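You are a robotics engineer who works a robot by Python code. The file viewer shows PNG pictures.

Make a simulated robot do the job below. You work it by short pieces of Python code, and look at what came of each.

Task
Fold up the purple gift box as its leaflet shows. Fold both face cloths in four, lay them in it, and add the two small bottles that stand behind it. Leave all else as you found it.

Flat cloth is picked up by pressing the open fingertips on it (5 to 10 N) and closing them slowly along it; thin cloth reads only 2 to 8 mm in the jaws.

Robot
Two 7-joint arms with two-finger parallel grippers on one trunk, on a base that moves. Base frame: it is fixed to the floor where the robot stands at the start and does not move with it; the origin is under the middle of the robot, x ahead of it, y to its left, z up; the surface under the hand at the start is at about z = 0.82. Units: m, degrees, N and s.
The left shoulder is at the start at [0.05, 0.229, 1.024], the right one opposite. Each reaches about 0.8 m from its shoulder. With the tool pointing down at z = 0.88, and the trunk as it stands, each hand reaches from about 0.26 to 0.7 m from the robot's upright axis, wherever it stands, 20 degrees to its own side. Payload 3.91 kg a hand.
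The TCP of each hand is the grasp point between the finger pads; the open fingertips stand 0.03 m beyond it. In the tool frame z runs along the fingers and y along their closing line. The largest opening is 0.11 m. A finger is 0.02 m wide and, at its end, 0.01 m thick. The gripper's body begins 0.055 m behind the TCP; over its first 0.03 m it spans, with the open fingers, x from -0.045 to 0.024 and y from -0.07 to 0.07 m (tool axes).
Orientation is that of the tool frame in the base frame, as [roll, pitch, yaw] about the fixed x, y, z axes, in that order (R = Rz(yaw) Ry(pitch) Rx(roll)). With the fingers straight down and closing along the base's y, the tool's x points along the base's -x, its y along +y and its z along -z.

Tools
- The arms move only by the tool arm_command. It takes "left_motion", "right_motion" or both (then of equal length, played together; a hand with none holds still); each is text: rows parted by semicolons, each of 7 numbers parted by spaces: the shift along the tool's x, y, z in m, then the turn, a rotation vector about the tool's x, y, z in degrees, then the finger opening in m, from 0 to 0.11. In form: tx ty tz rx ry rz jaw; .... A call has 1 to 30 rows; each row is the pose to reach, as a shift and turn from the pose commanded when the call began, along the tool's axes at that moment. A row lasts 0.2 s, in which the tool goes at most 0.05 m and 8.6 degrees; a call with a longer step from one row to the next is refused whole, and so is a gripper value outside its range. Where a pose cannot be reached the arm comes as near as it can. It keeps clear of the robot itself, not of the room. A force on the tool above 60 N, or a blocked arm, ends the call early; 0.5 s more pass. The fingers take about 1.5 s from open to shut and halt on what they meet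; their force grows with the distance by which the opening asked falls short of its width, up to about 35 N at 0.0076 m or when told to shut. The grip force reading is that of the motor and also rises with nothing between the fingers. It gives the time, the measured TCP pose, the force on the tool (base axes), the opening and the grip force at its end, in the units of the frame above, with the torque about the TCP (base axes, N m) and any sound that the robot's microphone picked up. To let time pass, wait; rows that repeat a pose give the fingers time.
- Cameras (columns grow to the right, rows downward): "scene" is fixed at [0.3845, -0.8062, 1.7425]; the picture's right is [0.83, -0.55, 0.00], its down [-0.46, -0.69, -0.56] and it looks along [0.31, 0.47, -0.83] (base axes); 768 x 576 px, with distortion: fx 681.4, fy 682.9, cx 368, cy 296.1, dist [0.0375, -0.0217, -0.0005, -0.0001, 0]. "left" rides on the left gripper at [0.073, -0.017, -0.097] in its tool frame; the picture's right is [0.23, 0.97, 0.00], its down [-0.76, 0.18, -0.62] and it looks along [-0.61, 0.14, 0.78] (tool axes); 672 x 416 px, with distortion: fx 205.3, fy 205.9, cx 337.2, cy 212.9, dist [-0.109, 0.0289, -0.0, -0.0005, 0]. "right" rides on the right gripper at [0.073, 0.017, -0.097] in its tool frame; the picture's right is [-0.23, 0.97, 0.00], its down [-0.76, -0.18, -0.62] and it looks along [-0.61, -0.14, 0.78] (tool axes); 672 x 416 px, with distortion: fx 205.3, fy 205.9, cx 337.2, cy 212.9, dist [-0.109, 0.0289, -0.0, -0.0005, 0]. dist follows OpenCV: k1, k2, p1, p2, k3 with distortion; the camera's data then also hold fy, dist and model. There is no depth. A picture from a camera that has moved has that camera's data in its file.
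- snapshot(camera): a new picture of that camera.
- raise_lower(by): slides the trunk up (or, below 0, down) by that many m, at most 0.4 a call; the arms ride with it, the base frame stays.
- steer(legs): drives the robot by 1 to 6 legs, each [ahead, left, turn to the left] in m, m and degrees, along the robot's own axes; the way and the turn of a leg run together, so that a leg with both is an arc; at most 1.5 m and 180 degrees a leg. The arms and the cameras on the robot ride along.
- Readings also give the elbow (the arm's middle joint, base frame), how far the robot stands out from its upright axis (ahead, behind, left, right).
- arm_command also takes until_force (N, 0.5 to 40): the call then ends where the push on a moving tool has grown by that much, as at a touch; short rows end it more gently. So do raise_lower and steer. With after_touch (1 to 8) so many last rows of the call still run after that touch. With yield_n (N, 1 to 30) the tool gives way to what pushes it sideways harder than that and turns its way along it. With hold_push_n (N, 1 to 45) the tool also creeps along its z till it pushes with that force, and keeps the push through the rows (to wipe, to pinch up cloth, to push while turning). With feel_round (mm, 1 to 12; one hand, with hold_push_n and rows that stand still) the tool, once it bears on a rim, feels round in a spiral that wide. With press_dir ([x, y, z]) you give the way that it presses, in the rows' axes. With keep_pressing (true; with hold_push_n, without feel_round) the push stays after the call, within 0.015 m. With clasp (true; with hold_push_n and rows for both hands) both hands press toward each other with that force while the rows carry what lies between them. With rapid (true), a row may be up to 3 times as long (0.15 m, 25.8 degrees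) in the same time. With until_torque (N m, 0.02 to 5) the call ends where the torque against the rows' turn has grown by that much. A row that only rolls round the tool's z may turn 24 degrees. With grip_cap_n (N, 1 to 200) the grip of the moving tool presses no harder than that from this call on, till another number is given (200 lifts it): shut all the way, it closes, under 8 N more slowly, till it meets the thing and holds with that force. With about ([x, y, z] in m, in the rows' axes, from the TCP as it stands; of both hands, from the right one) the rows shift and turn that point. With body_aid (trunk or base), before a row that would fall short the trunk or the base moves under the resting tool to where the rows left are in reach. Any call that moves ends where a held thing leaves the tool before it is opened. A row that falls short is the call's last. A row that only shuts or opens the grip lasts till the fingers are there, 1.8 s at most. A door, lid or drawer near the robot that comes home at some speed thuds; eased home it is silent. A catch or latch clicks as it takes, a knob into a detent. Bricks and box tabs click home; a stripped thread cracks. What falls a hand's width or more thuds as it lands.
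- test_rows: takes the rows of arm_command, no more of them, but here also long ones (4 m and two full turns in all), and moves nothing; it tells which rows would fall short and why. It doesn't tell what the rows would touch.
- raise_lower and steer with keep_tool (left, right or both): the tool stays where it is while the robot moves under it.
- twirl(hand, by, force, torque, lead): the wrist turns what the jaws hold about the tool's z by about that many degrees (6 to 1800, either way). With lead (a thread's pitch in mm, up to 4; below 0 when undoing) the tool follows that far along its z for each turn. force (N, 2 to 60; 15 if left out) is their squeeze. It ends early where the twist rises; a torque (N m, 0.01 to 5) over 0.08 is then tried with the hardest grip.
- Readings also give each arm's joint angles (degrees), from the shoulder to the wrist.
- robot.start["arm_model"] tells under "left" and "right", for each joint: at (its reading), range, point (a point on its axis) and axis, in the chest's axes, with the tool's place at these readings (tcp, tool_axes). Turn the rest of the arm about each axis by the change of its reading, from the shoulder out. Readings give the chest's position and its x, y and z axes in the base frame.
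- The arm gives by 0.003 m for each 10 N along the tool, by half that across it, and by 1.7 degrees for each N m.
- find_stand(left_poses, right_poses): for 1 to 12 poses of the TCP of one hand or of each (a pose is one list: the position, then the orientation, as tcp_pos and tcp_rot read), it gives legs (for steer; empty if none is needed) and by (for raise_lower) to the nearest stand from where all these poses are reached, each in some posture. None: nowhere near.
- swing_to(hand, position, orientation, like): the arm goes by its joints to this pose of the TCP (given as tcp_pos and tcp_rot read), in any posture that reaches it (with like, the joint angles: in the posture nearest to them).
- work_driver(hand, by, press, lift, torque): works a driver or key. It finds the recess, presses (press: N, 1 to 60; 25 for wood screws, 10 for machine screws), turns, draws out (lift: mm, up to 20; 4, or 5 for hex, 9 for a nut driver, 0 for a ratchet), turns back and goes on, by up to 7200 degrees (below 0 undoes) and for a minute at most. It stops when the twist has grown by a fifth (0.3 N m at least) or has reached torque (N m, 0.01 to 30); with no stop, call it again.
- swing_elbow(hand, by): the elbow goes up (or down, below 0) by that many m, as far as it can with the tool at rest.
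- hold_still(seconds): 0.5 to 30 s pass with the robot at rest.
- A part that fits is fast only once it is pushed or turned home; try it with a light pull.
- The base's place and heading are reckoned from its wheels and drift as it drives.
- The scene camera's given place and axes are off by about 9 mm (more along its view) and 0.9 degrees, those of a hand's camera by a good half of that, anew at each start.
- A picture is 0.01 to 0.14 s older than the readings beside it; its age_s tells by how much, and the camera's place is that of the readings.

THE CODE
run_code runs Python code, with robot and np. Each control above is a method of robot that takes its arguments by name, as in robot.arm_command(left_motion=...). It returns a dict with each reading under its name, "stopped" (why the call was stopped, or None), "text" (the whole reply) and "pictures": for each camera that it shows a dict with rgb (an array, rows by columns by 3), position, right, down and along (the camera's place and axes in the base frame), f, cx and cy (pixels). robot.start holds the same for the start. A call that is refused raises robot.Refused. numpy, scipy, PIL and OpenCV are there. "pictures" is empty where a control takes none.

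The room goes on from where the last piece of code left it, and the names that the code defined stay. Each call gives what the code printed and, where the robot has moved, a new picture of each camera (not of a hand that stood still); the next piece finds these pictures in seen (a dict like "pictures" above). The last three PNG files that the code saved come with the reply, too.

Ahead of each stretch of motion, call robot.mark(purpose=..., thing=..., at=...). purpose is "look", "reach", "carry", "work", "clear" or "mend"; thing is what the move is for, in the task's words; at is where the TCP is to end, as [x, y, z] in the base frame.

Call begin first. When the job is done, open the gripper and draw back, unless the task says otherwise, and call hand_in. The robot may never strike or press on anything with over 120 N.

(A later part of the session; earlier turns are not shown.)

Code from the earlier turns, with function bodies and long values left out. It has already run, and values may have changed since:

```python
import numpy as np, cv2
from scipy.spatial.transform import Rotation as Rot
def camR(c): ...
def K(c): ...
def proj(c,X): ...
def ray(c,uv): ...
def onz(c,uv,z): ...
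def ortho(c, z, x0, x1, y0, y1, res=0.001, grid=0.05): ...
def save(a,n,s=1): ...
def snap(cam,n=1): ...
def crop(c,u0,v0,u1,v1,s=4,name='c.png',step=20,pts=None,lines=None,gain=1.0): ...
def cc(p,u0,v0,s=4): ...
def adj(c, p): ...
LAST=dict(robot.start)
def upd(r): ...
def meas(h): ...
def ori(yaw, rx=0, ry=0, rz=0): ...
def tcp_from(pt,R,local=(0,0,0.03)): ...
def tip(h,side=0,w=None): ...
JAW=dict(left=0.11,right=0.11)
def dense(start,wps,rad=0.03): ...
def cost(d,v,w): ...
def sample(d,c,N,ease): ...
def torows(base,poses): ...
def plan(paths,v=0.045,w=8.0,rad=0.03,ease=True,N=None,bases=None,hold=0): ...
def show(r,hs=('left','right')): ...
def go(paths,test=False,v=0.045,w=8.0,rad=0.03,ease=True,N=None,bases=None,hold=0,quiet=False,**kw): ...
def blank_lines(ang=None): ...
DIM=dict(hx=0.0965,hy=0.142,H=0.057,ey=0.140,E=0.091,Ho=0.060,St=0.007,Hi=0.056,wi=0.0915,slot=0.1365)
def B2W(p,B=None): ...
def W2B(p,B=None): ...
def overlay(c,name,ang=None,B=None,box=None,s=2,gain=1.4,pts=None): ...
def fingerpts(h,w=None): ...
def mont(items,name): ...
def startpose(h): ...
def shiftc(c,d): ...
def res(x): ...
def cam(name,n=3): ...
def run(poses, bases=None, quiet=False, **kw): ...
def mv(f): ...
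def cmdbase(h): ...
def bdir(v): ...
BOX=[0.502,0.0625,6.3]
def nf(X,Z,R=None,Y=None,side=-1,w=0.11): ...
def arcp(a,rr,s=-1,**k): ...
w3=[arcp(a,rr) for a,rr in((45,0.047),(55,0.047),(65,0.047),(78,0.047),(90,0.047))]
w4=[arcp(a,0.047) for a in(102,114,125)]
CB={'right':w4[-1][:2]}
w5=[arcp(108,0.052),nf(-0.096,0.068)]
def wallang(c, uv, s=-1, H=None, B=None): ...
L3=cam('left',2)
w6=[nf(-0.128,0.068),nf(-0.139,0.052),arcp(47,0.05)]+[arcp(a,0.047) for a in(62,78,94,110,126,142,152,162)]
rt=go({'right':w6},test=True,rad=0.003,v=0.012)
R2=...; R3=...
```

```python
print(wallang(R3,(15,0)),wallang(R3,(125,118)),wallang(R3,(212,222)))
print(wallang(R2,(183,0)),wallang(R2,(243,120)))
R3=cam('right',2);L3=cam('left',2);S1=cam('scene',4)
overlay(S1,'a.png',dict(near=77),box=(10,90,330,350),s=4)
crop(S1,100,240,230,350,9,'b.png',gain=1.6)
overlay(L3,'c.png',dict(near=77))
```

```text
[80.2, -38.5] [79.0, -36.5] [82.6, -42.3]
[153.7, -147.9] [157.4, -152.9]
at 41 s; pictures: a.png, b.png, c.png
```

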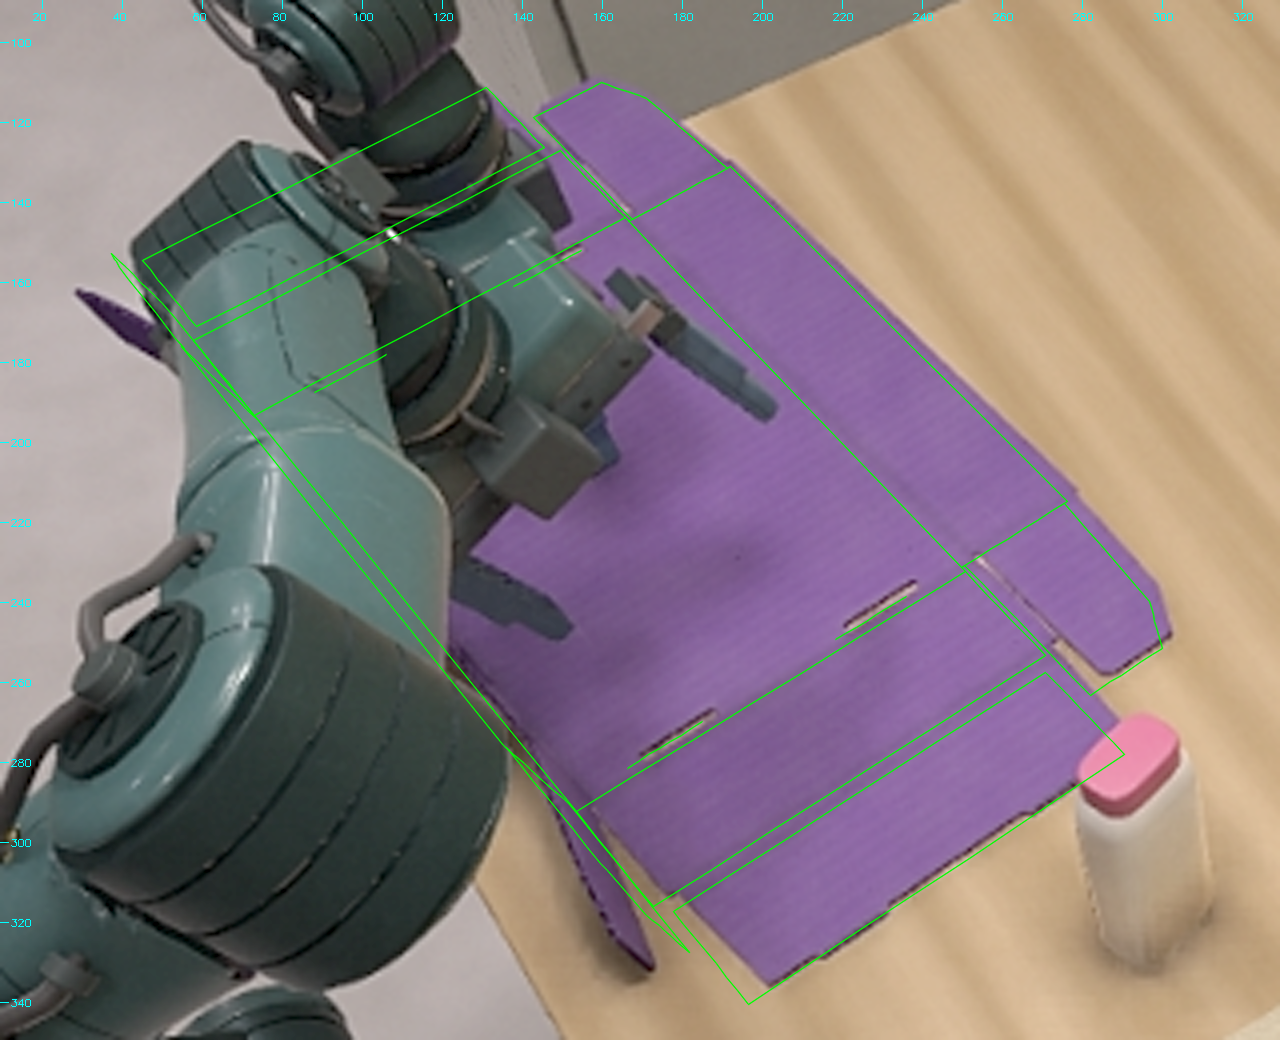

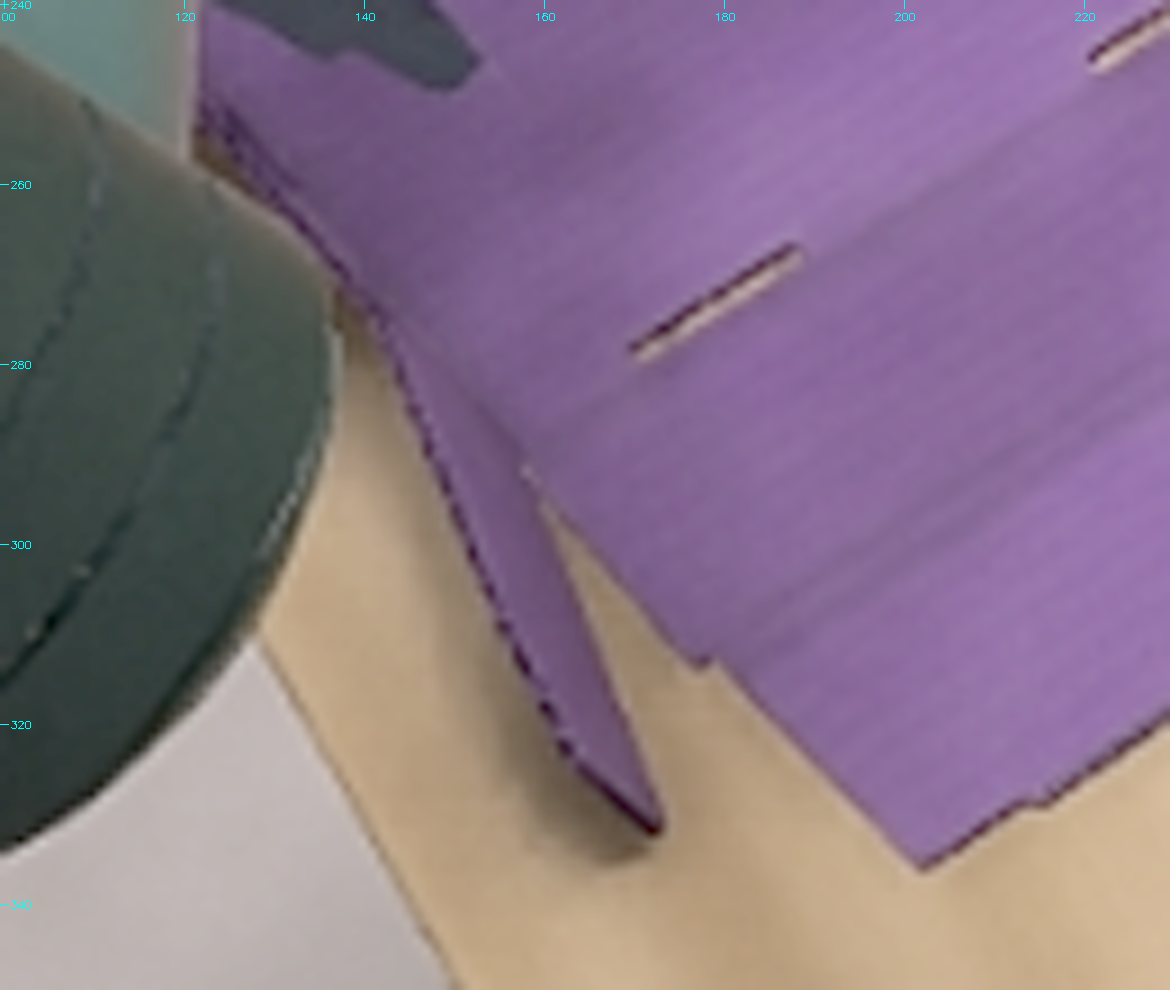

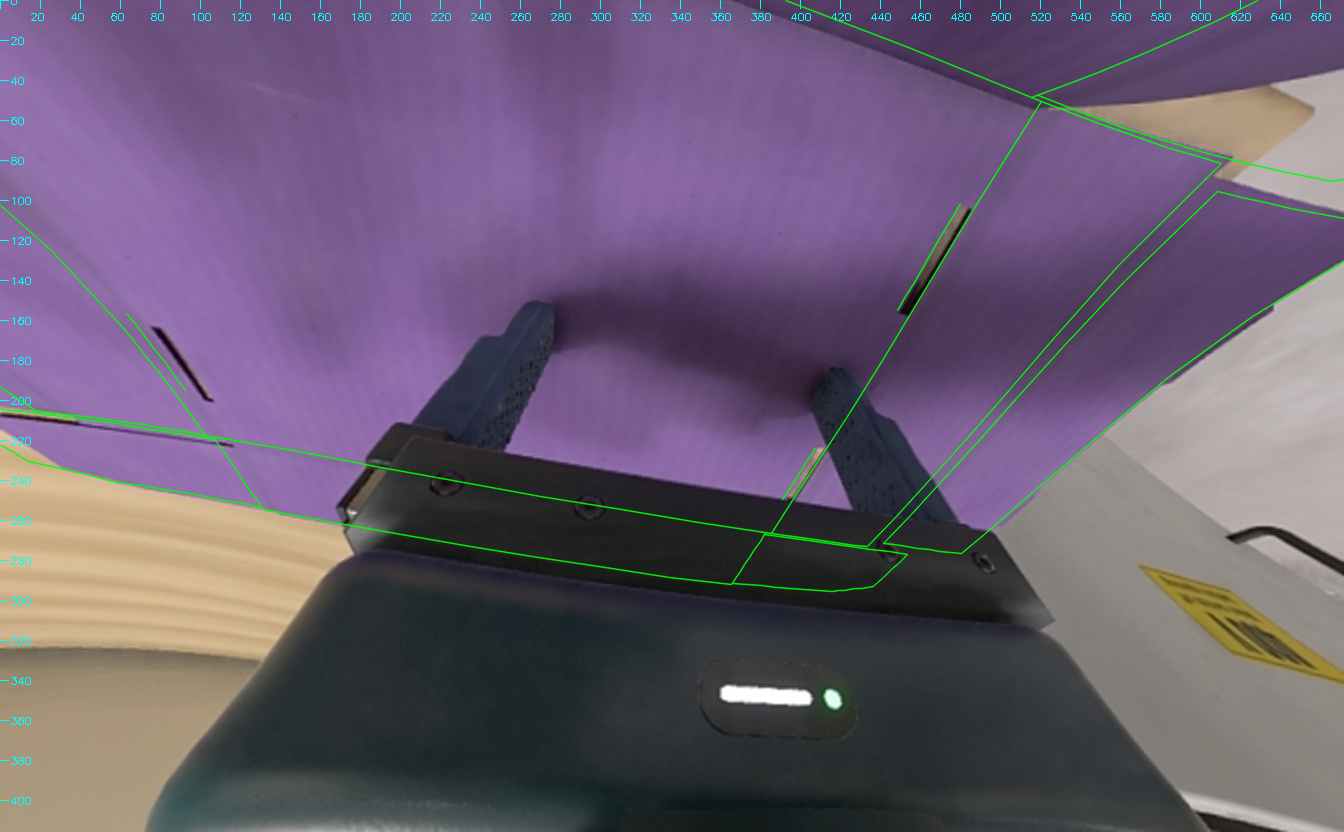

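```python
BOX=[0.503,0.0635,6.7]
Rf=ori(90,ry=2.2,rz=BOX[2]); YW=-0.10
w8=[nf(0.150,0.055,R=ori(90,ry=-3,rz=BOX[2]),side=1),nf(0.160,0.008,R=Rf,side=1)]
Rf2=ori(90,ry=15,rz=BOX[2])
rt=go({'right':w8+[arcp(a,0.047,1,R=Rf if a<50 else Rf2) for a in(45,90,120,155)]},test=True,rad=0.003,v=0.015)
if 'every row' in rt['text']:
    robot.mark(purpose='reach',thing='far long wall of the gift box',at=[float(v) for v in w8[-1][0]])
    r=go({'right':w8},rad=0.02,v=0.03,w=6)
    print(W2B(tip('right',1)))
    R2=cam('right',3); overlay(R2,'a.png',dict(near=80,nr=-20),pts=proj(R2,fingerpts('right')))
    save(ortho(R2,0.8205,0.5,0.75,-0.2,0.1,0.0003,grid=0.01),'o1.png')
```

```text
21 rows: every row is in reach
t 42.3 stopped: None
right [ 0.6196 -0.0241  0.859 ] [-177.7    0.    96.7] F [-0.2  0.  -0.1] M [ 0.   -0.02  0.01] w 0.11 g 0.1 q [ 102.    4. -111.   55.  -67.   83.  -49.]
  | right joints allow a turn about the tool's z of: [230.0, -120.0]
[ 0.15933508 -0.10060556  0.00731692]
at 42 s; pictures: scene, right, a.png, o1.png
```

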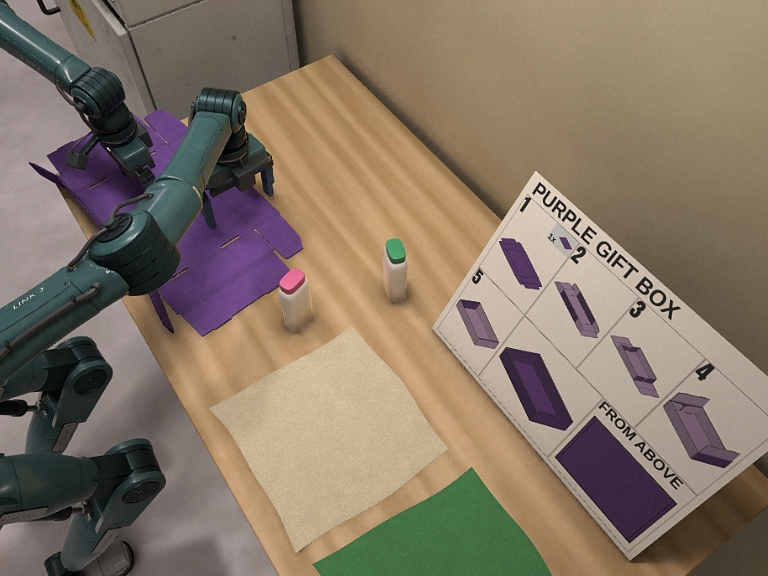

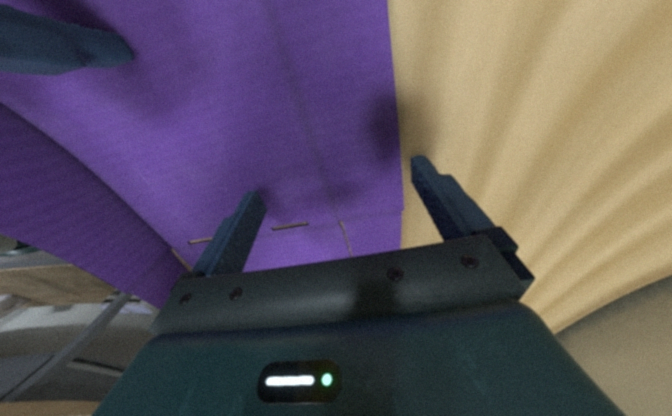

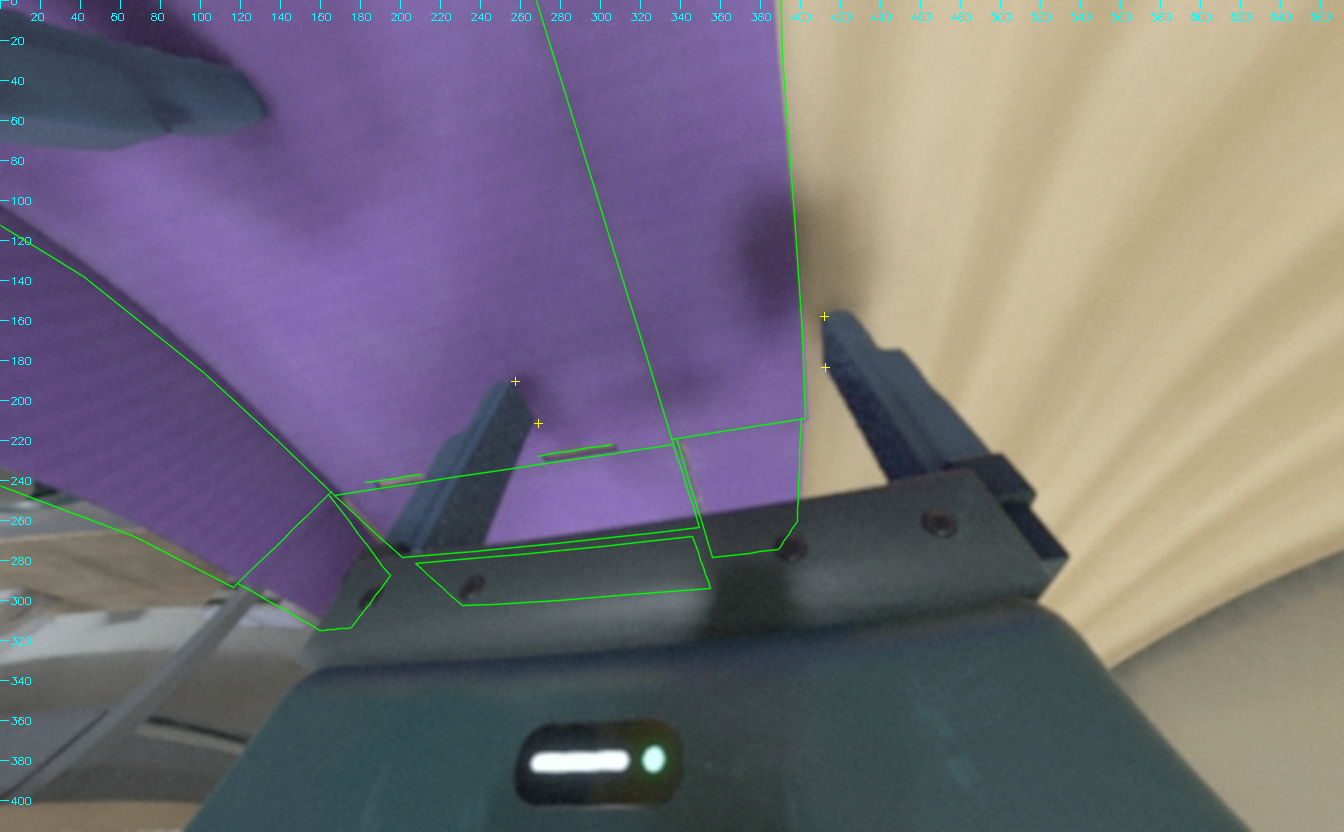

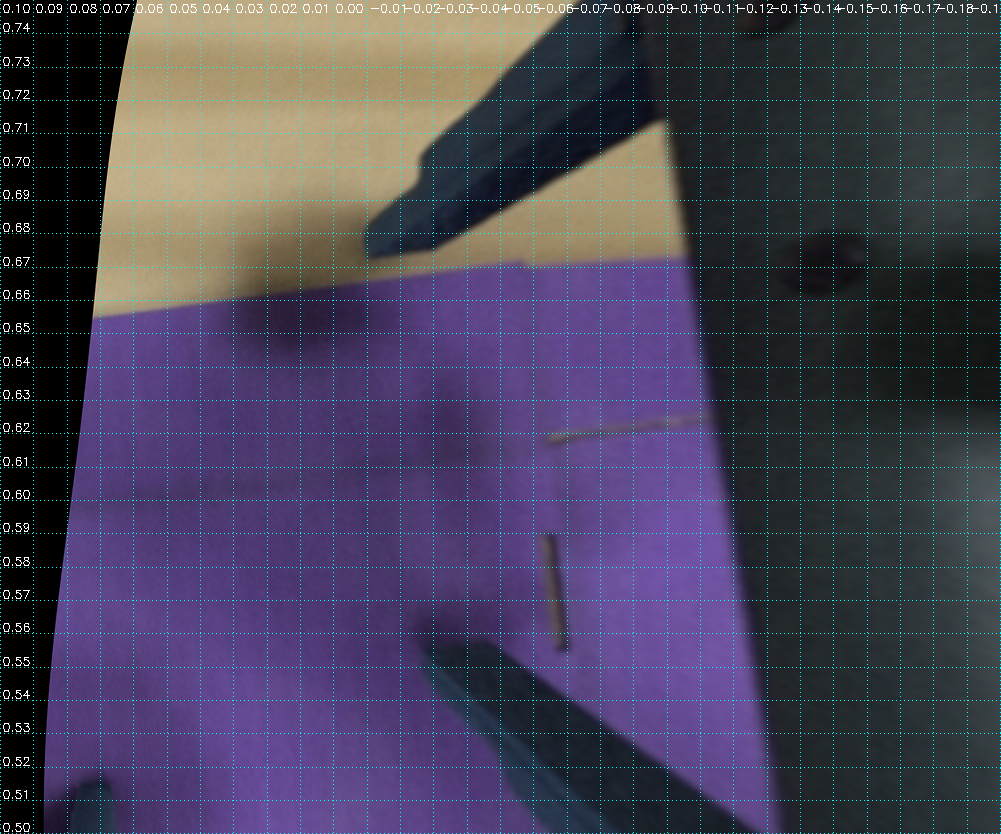

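```python
p0,R0_=meas('left')
r=run({'left':[(p0,R0_,0.10)]*2},hold_push_n=38,press=[0,0,-1],keep_pressing=True)
Rf=ori(90,ry=3.0,rz=7.1)
robot.mark(purpose='reach',thing='far long wall of the gift box',at=[float(v) for v in nf(0.1535,-0.002,R=Rf,side=1)[0]])
rows=[nf(0.1575,0.004,R=Rf,side=1)]+[nf(0.1565,z,R=Rf,side=1) for z in np.arange(0.002,-0.0081,-0.001)]
r=run({'right':rows},until_force=2.5)
print(W2B(tip('right',1)))
p0,R0_=meas('right')
r=run({'right':[(p0,R0_,0.11)]*6},hold_push_n=11,press=bdir([-0.995,0,-0.1])); show(r,('left',))
print(W2B(tip('right',1)))
R2=cam('right',3); crop(R2,350,110,480,230,7,'a.png',gain=1.6)
```

```text
t 43.0 stopped: None
left [0.4964 0.1348 0.8503] [ 179.7    1.1 -173.3] F [ 6.9  2.6 39.2] M [0.48 0.18 0.04] w 0.1013 g 0.1 q [ 112.   35. -115.  106.  -77.   74. -107.]
  | left joints allow a turn about the tool's z of: [60.0, -290.0]
t 45.3 stopped: stopped in row 9 (right hand): the force on the tool changed by as much as was asked; the commanded pose now lies on the row's line, as far along as the tool got
right [ 0.6178 -0.024   0.8498] [-177.     0.    96.9] F [-0.3 -0.2  0.3] M [ 0.02 -0.04  0.01] w 0.11 g 0.0 q [ 102.    3. -111.   55.  -67.   83.  -50.]
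  | right joints allow a turn about the tool's z of: [230.0, -120.0] | stopped in row 9 (right hand): the force on the tool changed by as much as was asked; the commanded pose now lies on the row's line, as far along as the tool got
[ 0.15716152 -0.10010999 -0.00253736]
t 46.8 stopped: None
right [ 0.6122 -0.0263  0.8494] [-177.8    0.2   96.7] F [8.5 0.1 0.3] M [-0.01 -0.27 -0.04] w 0.11 g 0.1 q [ 102.    5. -111.   58.  -67.   82.  -48.]
  | right joints allow a turn about the tool's z of: [230.0, -120.0]
t 46.8 stopped: None
left [0.4952 0.1346 0.8503] [ 179.7    0.8 -173.9] F [ 1.7  2.4 39.5] M [ 0.52  0.26 -0.2 ] w 0.1013 g 0.0 q [ 112.   35. -115.  107.  -76.   74. -108.]
  | right joints allow a turn about the tool's z of: [230.0, -120.0]
[ 0.15178503 -0.10203918 -0.00218902]
at 47 s; pictures: scene, right, a.png
```

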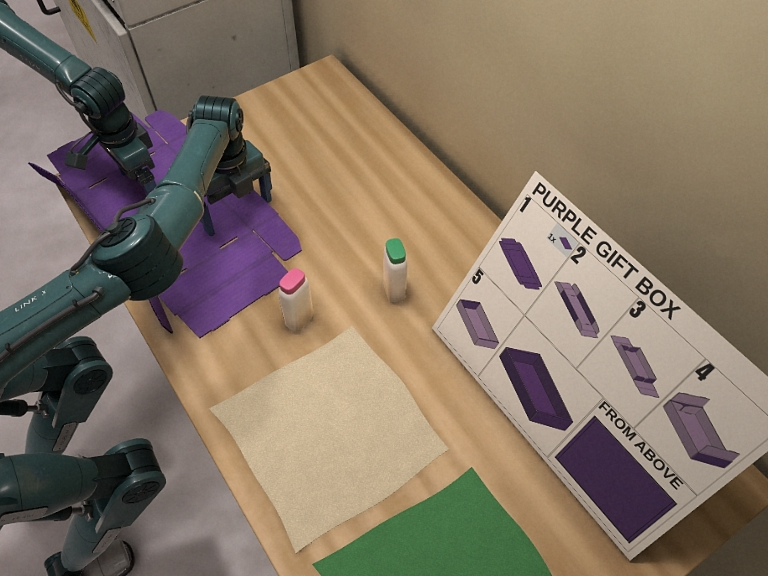

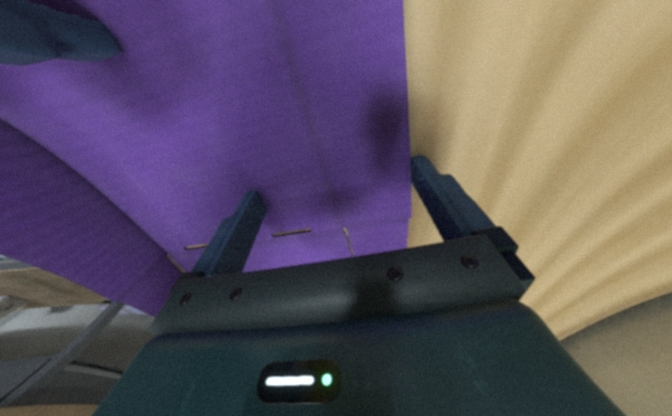

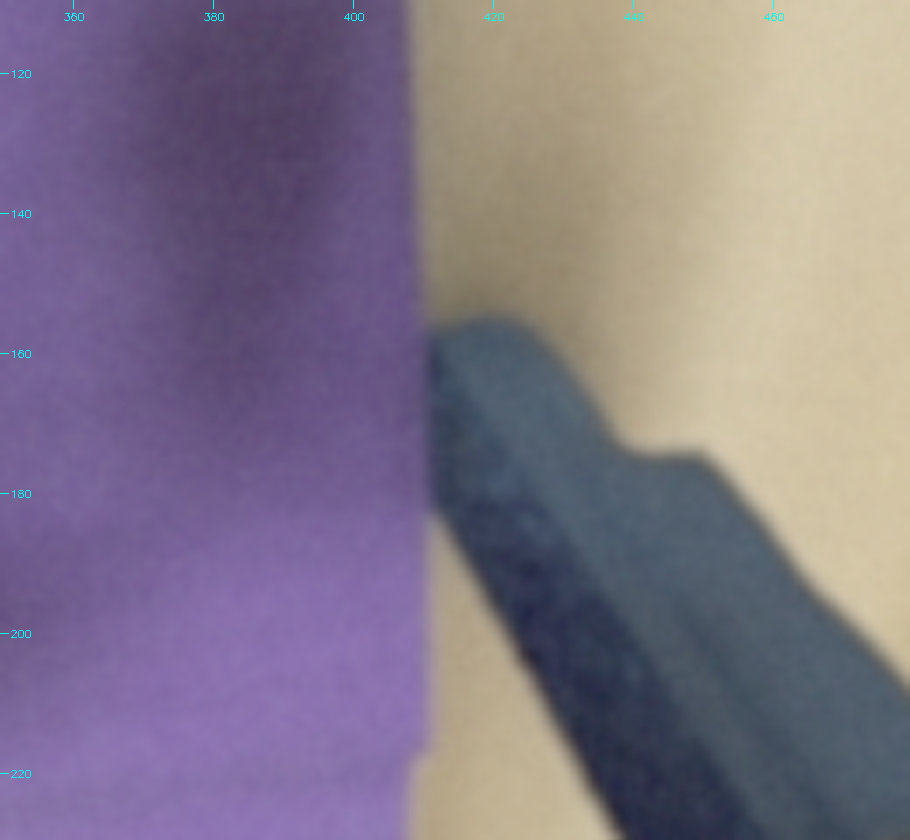

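```python
p0,R0_=meas('right'); H=0.057
rows=[(p0+bdir([-b,0,0]),R0_,0.11) for b in(0.001,0.002)]+[(p0+bdir([-H*(1-np.cos(a))-b,0,H*np.sin(a)]),R0_,0.11) for a,b in zip(np.radians([3,8,15,22,29,36,42]),(0.0025,0.003,0.003,0.003,0.002,0.001,0))]
robot.mark(purpose='work',thing='far long wall of the gift box',at=[float(v) for v in rows[-1][0]])
r=run({'right':rows},hold_push_n=12,press=bdir([-1,0,0]))
show(r,('left',))
print(W2B(tip('right',1)))
R2=cam('right',3)
overlay(R2,'a.png',dict(near=80,far=42))
```

```text
t 49.0 stopped: None
right [ 0.5858 -0.0273  0.8878] [-177.2    0.    96.9] F [-0.4  0.   0.1] M [-0.01 -0.05 -0.01] w 0.11 g 0.0 q [ 107.    8. -109.   67.  -66.   84.  -43.]
  | right joints allow a turn about the tool's z of: [230.0, -130.0]
t 49.0 stopped: None
left [0.4942 0.1345 0.8504] [ 179.7    0.6 -174.3] F [ 0.5  1.6 37.4] M [ 0.32  0.26 -0.34] w 0.1013 g 0.1 q [ 112.   35. -115.  107.  -76.   74. -108.]
  | right joints allow a turn about the tool's z of: [230.0, -130.0]
[ 0.12510935 -0.09965359  0.03564908]
at 49 s; pictures: scene, right, a.png
```

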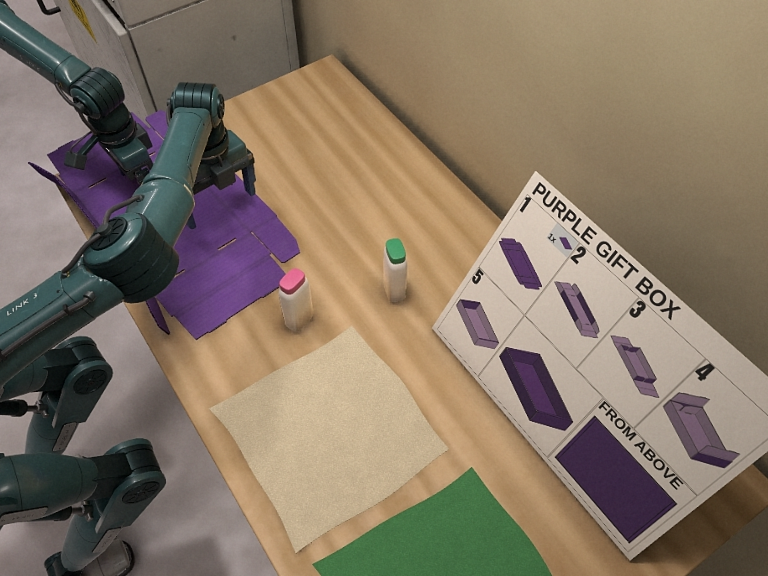

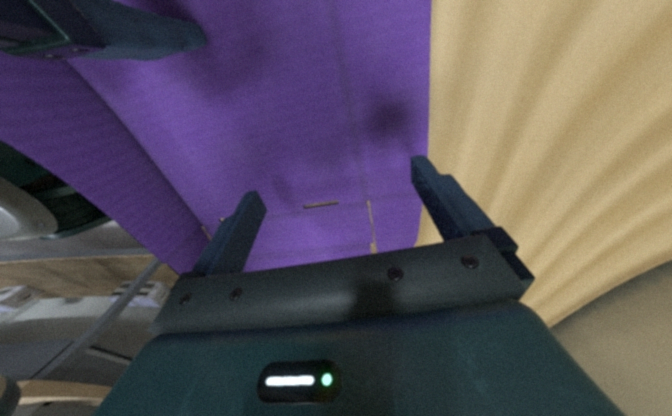

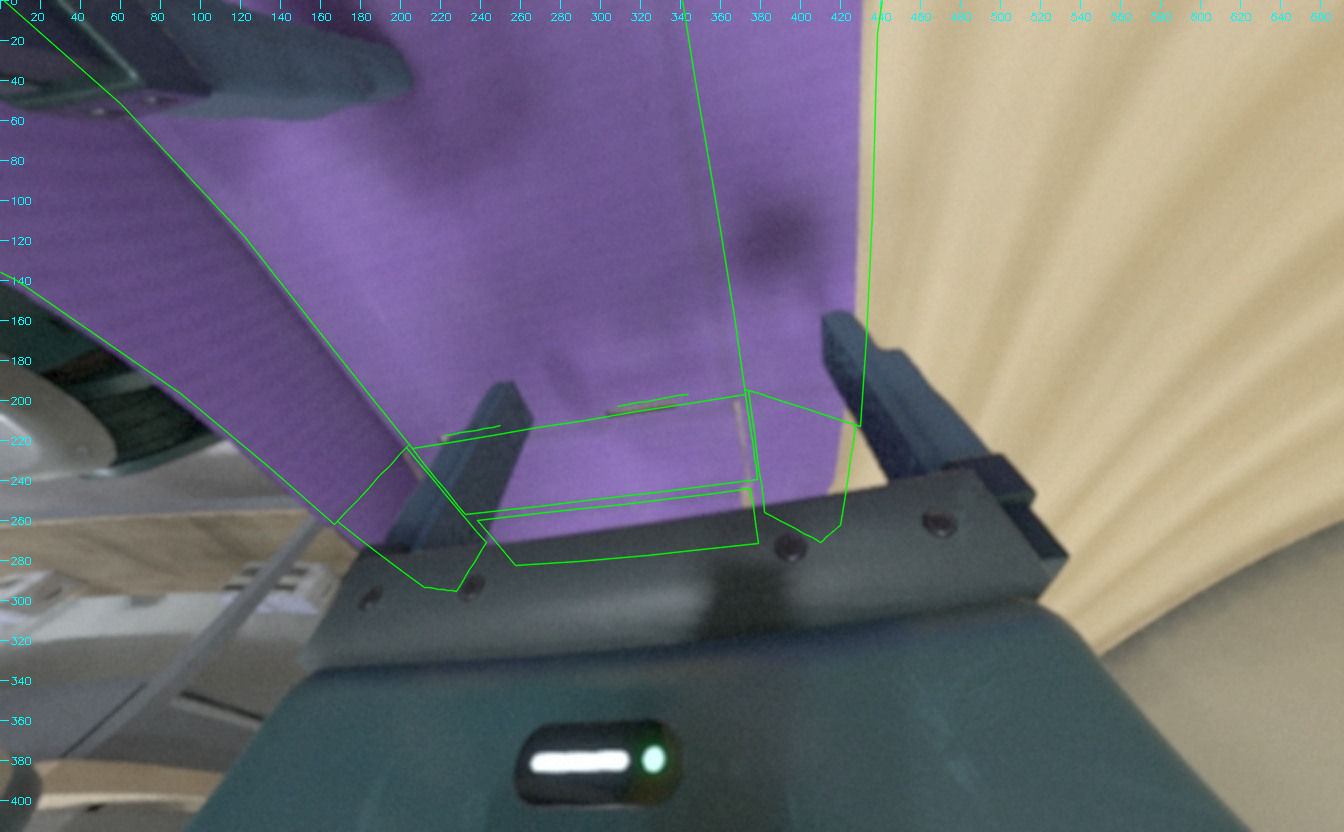

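```python
p0,R0_=meas('left')
fs=[0.03,0.12,0.26,0.42,0.58,0.74,0.88,0.97,1,1]
rows=[(p0+[0.004*f,0.097*f,min(0.005,0.003*(i+1))],R0_,0.10) for i,f in enumerate(fs)]
robot.mark(purpose='mend',thing='purple gift box',at=[float(v) for v in p0+[0.004,0.097,0]])
r=run({'left':rows},hold_push_n=20,press=[0,0,-1])
S1=cam('scene',4); L3=cam('left',3); R1=cam('right',3)
save(np.vstack([ortho(S1,0.818,0.3,0.75,-0.25,0.5,0.00075),ortho(L3,0.8205,0.3,0.75,-0.25,0.5,0.00075)]),'o1.png')
save(ortho(R1,0.8195,0.3,0.75,-0.25,0.5,0.00075),'o2.png')
```

```text
t 51.1 stopped: None
left [0.4962 0.229  0.8505] [ 179.8    0.3 -173.8] F [-0.7 -7.9 19.9] M [0.15 0.18 0.05] w 0.1011 g 0.0 q [ 113.   50. -116.  109.  -79.   78. -120.]
  | left joints allow a turn about the tool's z of: [50.0, -300.0]
at 51 s; pictures: scene, left, o1.png, o2.png
```

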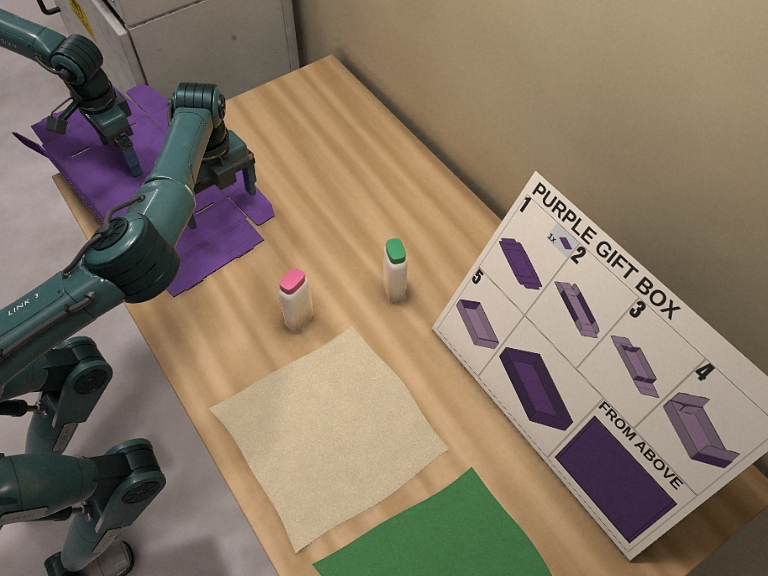

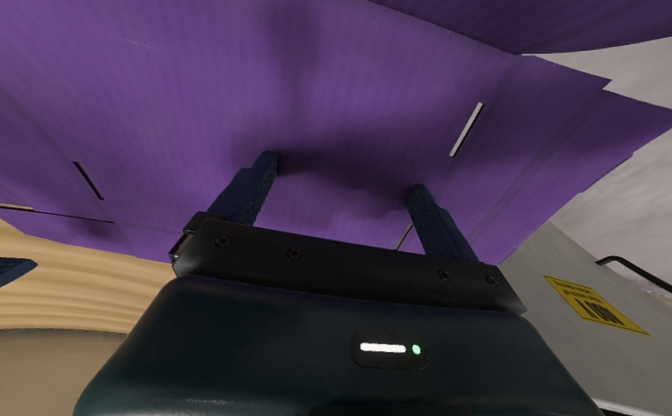

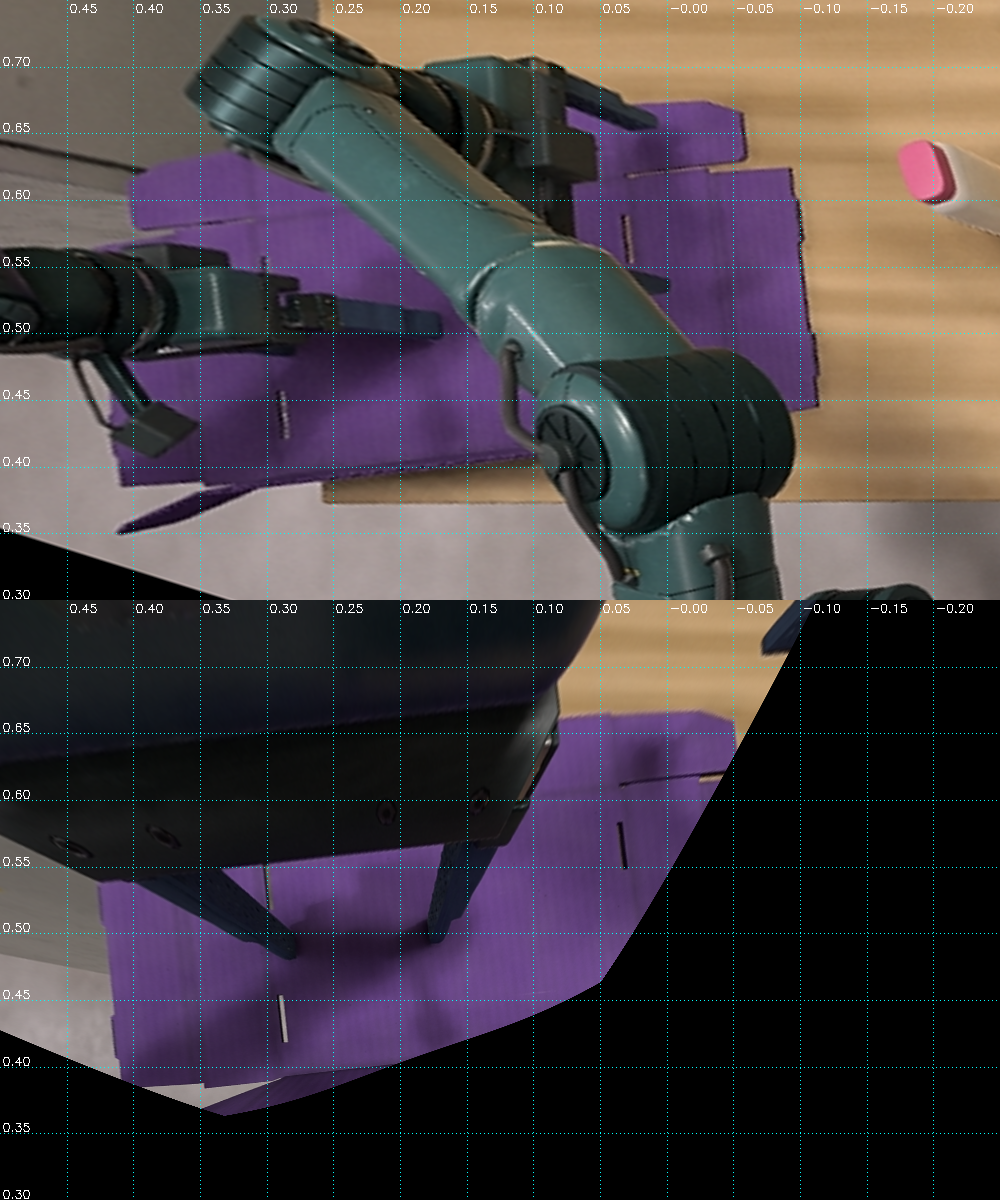

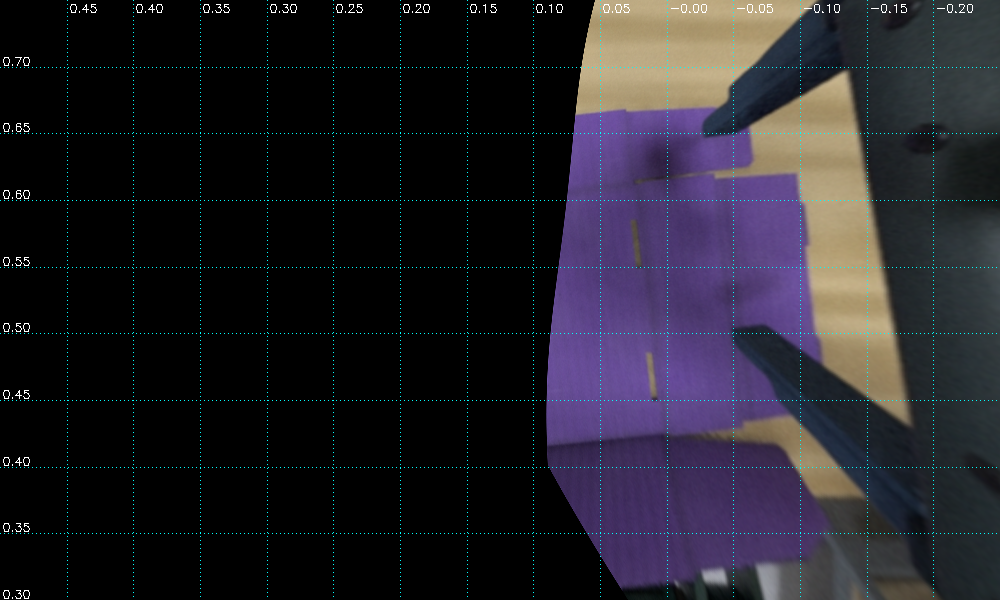

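```python
BOXL=[0.5015,0.161,6.3]; BOXR=[0.5026,0.153,6.4]
def fp(B,X,Y,Z,R,side=0,w=0.11):
    # pose that puts the lower edge of one pad (side -1/+1) or the middle of the tips (0) at a box point
    return (tcp_from(B2W([X,Y,Z],B),R,(0,side*w/2,0.03)),R,w)
Rlf=ori(-90,ry=22,rz=BOXL[2]); YL=0.115
Rrh=ori(180,rz=BOXR[2])
pl,Rl0=meas('left')
wl=[(pl+[0.003,0,0.03],Rl0,0.10),fp(BOXL,0.168,YL,0.04,Rlf,-1),fp(BOXL,0.165,YL,0.02,Rlf,-1)]
wr=[fp(BOXR,0.01,-0.075,0.035,ori(170,rz=BOXR[2]),0,0.10),fp(BOXR,0,-0.06,0.005,Rrh,0,0.10)]
rt=go({'left':wl,'right':wr},test=True,rad=0.02)
if 'every row' in rt['text']:
    robot.mark(purpose='reach',thing='far long wall of the gift box',at=[float(v) for v in wl[-1][0]])
    r=go({'left':wl,'right':wr},rad=0.02,bases={'left':cmdbase('left')})
    p0,R0_=meas('right')
    r=run({'right':[(p0,R0_,0.10)]*5},hold_push_n=32,press=[0,0,-1],keep_pressing=True)
    L3=cam('left',3); BOX=BOXL
    overlay(L3,'a.png',dict(near=80,nl=-20),pts=proj(L3,fingerpts('left')))
    save(ortho(L3,0.8205,0.45,0.75,0.15,0.45,0.0003,grid=0.01),'o1.png')
    print(W2B(tip('left',-1)))
```

```text
14 rows: every row is in reach
t 55.1 stopped: None
left [0.6126 0.2918 0.8824] [157.3   0.3 -83.6] F [ 0.3 -0.3  0.3] M [ 0.03  0.01 -0.04] w 0.1075 g 0.1 q [ 104.   26. -121.   43.  -56.  105.  -70.]
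right [0.5087 0.0929 0.8546] [-179.8   -0.2 -173.6] F [-0.4  0.1 -0.2] M [-0.03 -0.07  0.  ] w 0.1011 g 0.1 q [ 102.   -4. -102.   73.  -75.   82. -112.]
  | left joints allow a turn about the tool's z of: [100.0, -250.0] | right joints allow a turn about the tool's z of: [300.0, -60.0]
t 56.3 stopped: None
right [0.5085 0.093  0.8502] [-179.6    0.2 -173.6] F [-2.  -2.2 32.1] M [-0.44  0.09  0.04] w 0.1011 g 0.0 q [ 101.   -4. -102.   72.  -76.   82. -112.]
  | right joints allow a turn about the tool's z of: [300.0, -60.0]
[0.16164574 0.11808193 0.01541504]
at 56 s; pictures: scene, right, left, a.png, o1.png
```

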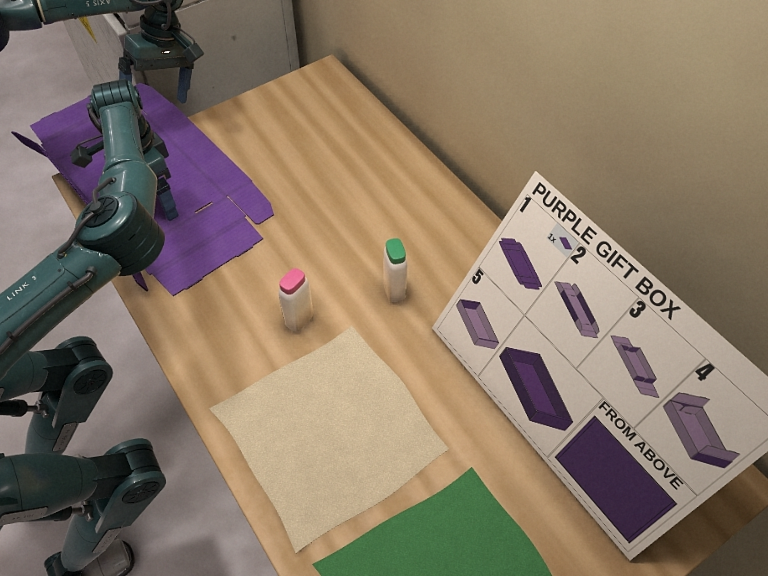

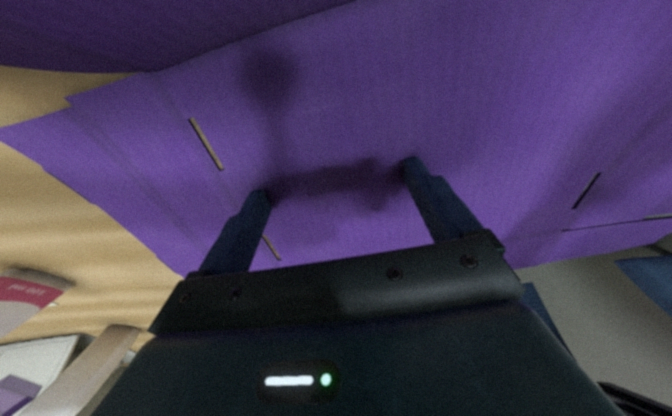

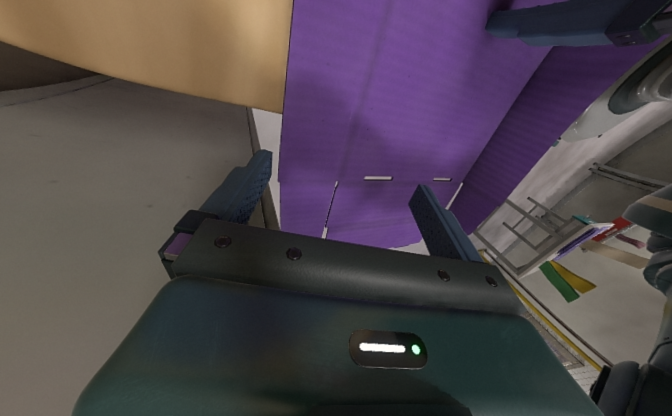

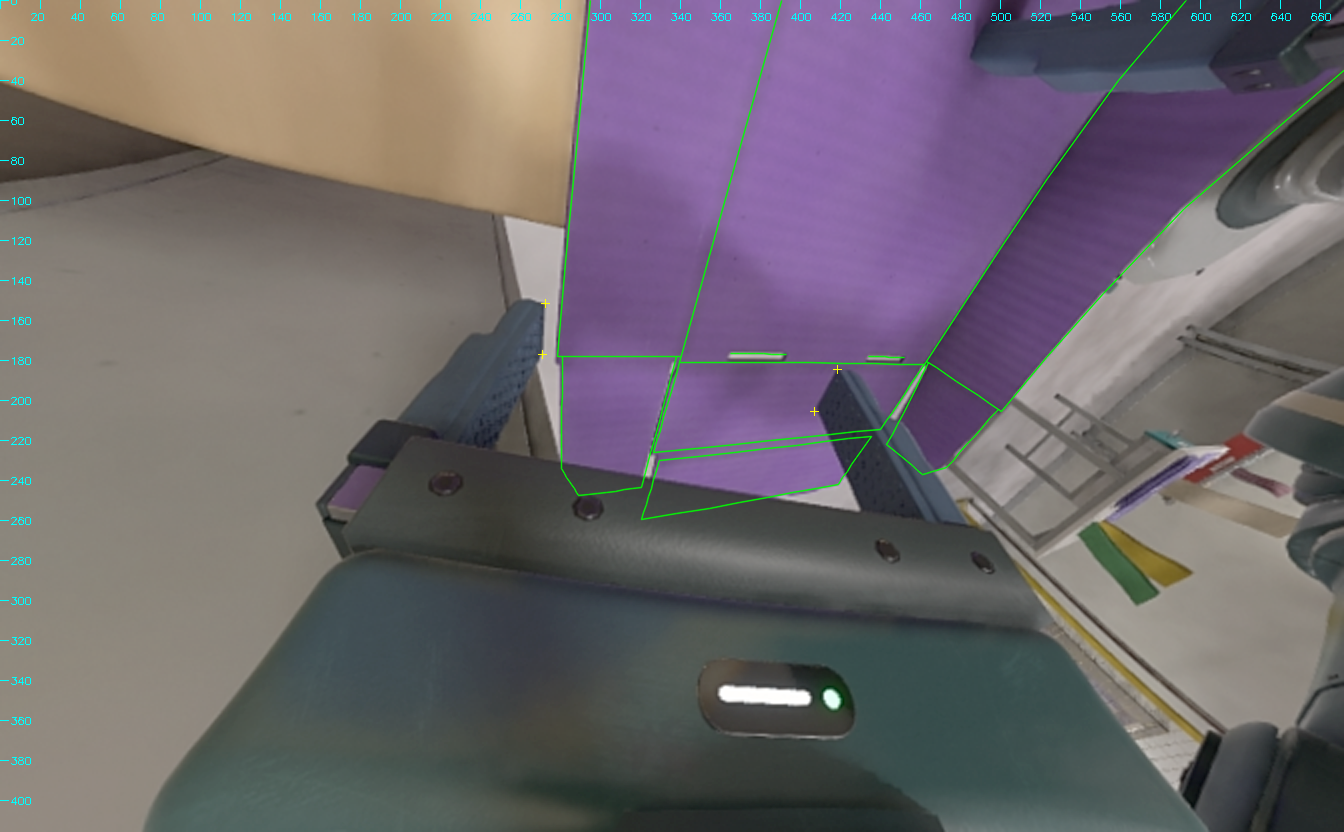

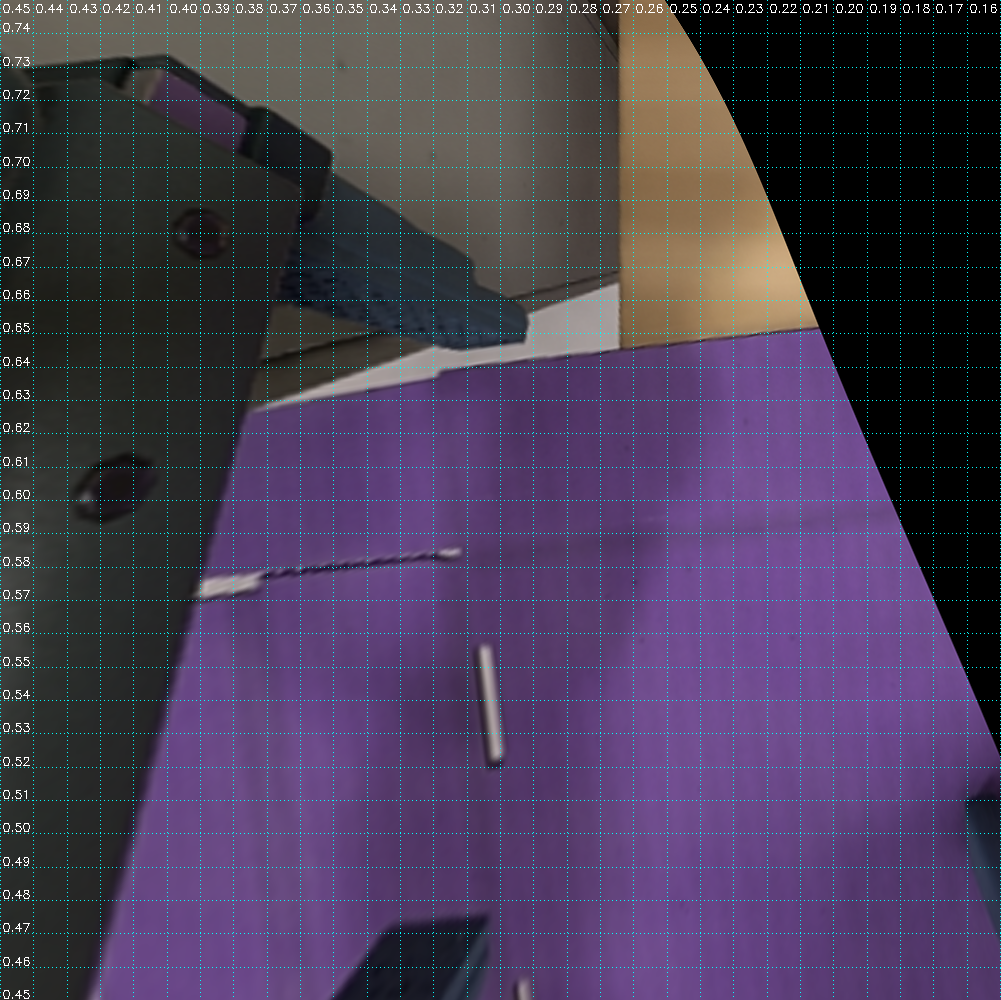

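```python
JAW['left']=0.108
def lf(X,Z): return fp(BOXL,X,YL,Z,Rlf,-1,0.108)
def la(a,rr): return lf(0.096+rr*np.cos(np.radians(a)),rr*np.sin(np.radians(a)))
w1=[lf(0.161,0.008),lf(0.146,-0.028)]
w2=[lf(0.146,0.006)]+[la(a,rr) for a,rr in((18,0.051),(30,0.050),(45,0.049),(60,0.048),(75,0.047),(90,0.047),(105,0.047),(120,0.047),(135,0.047),(147,0.047),(156,0.047))]
w3=[la(142,0.05),la(122,0.056),la(112,0.074)]
rt=go({'left':w1+w2+w3},test=True,rad=0.003,v=0.012)
if 'every row' in rt['text']:
    r=go({'left':w1},rad=0.004,v=0.016)
    print(W2B(tip('left',-1)))
    if not r['stopped'] and np.linalg.norm(LAST['left_wrist_force'])<3:
        robot.mark(purpose='work',thing='far long wall of the gift box',at=[float(v) for v in w2[-1][0]])
        r=go({'left':w2},rad=0.003,v=0.011,hold=1); show(r,('right',))
        print(W2B(tip('left',-1)))
        L2=cam('left',2); overlay(L2,'a.png',dict(near=80,nl=-20,far=150))
```

```text
23 rows: every row is in reach
t 58.4 stopped: None
left [0.5974 0.2879 0.8385] [158.    0.  -83.5] F [ 0.1 -0.2  0.2] M [ 0.03 -0.01 -0.04] w 0.1075 g 0.1 q [ 103.   29. -123.   52.  -56.   97.  -67.]
  | left joints allow a turn about the tool's z of: [110.0, -240.0]
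[ 0.14784384  0.11574486 -0.02895062]
t 62.2 stopped: None
left [0.5062 0.277  0.8953] [160.1   0.2 -83.6] F [ 6.1  2.4 13.4] M [ 0.23 -0.77  0.08] w 0.1075 g 0.8 q [ 118.   45. -123.   87.  -57.   94.  -50.]
  | left joints allow a turn about the tool's z of: [130.0, -230.0]
t 62.2 stopped: None
right [0.5081 0.0933 0.8502] [-179.5    0.2 -173.4] F [-2.2 -1.  30.7] M [-0.41  0.01  0.13] w 0.1011 g 0.0 q [ 101.   -4. -102.   72.  -76.   82. -112.]
  | left joints allow a turn about the tool's z of: [130.0, -230.0]
[0.05772955 0.11501644 0.02929624]
at 63 s; pictures: scene, left, a.png
```

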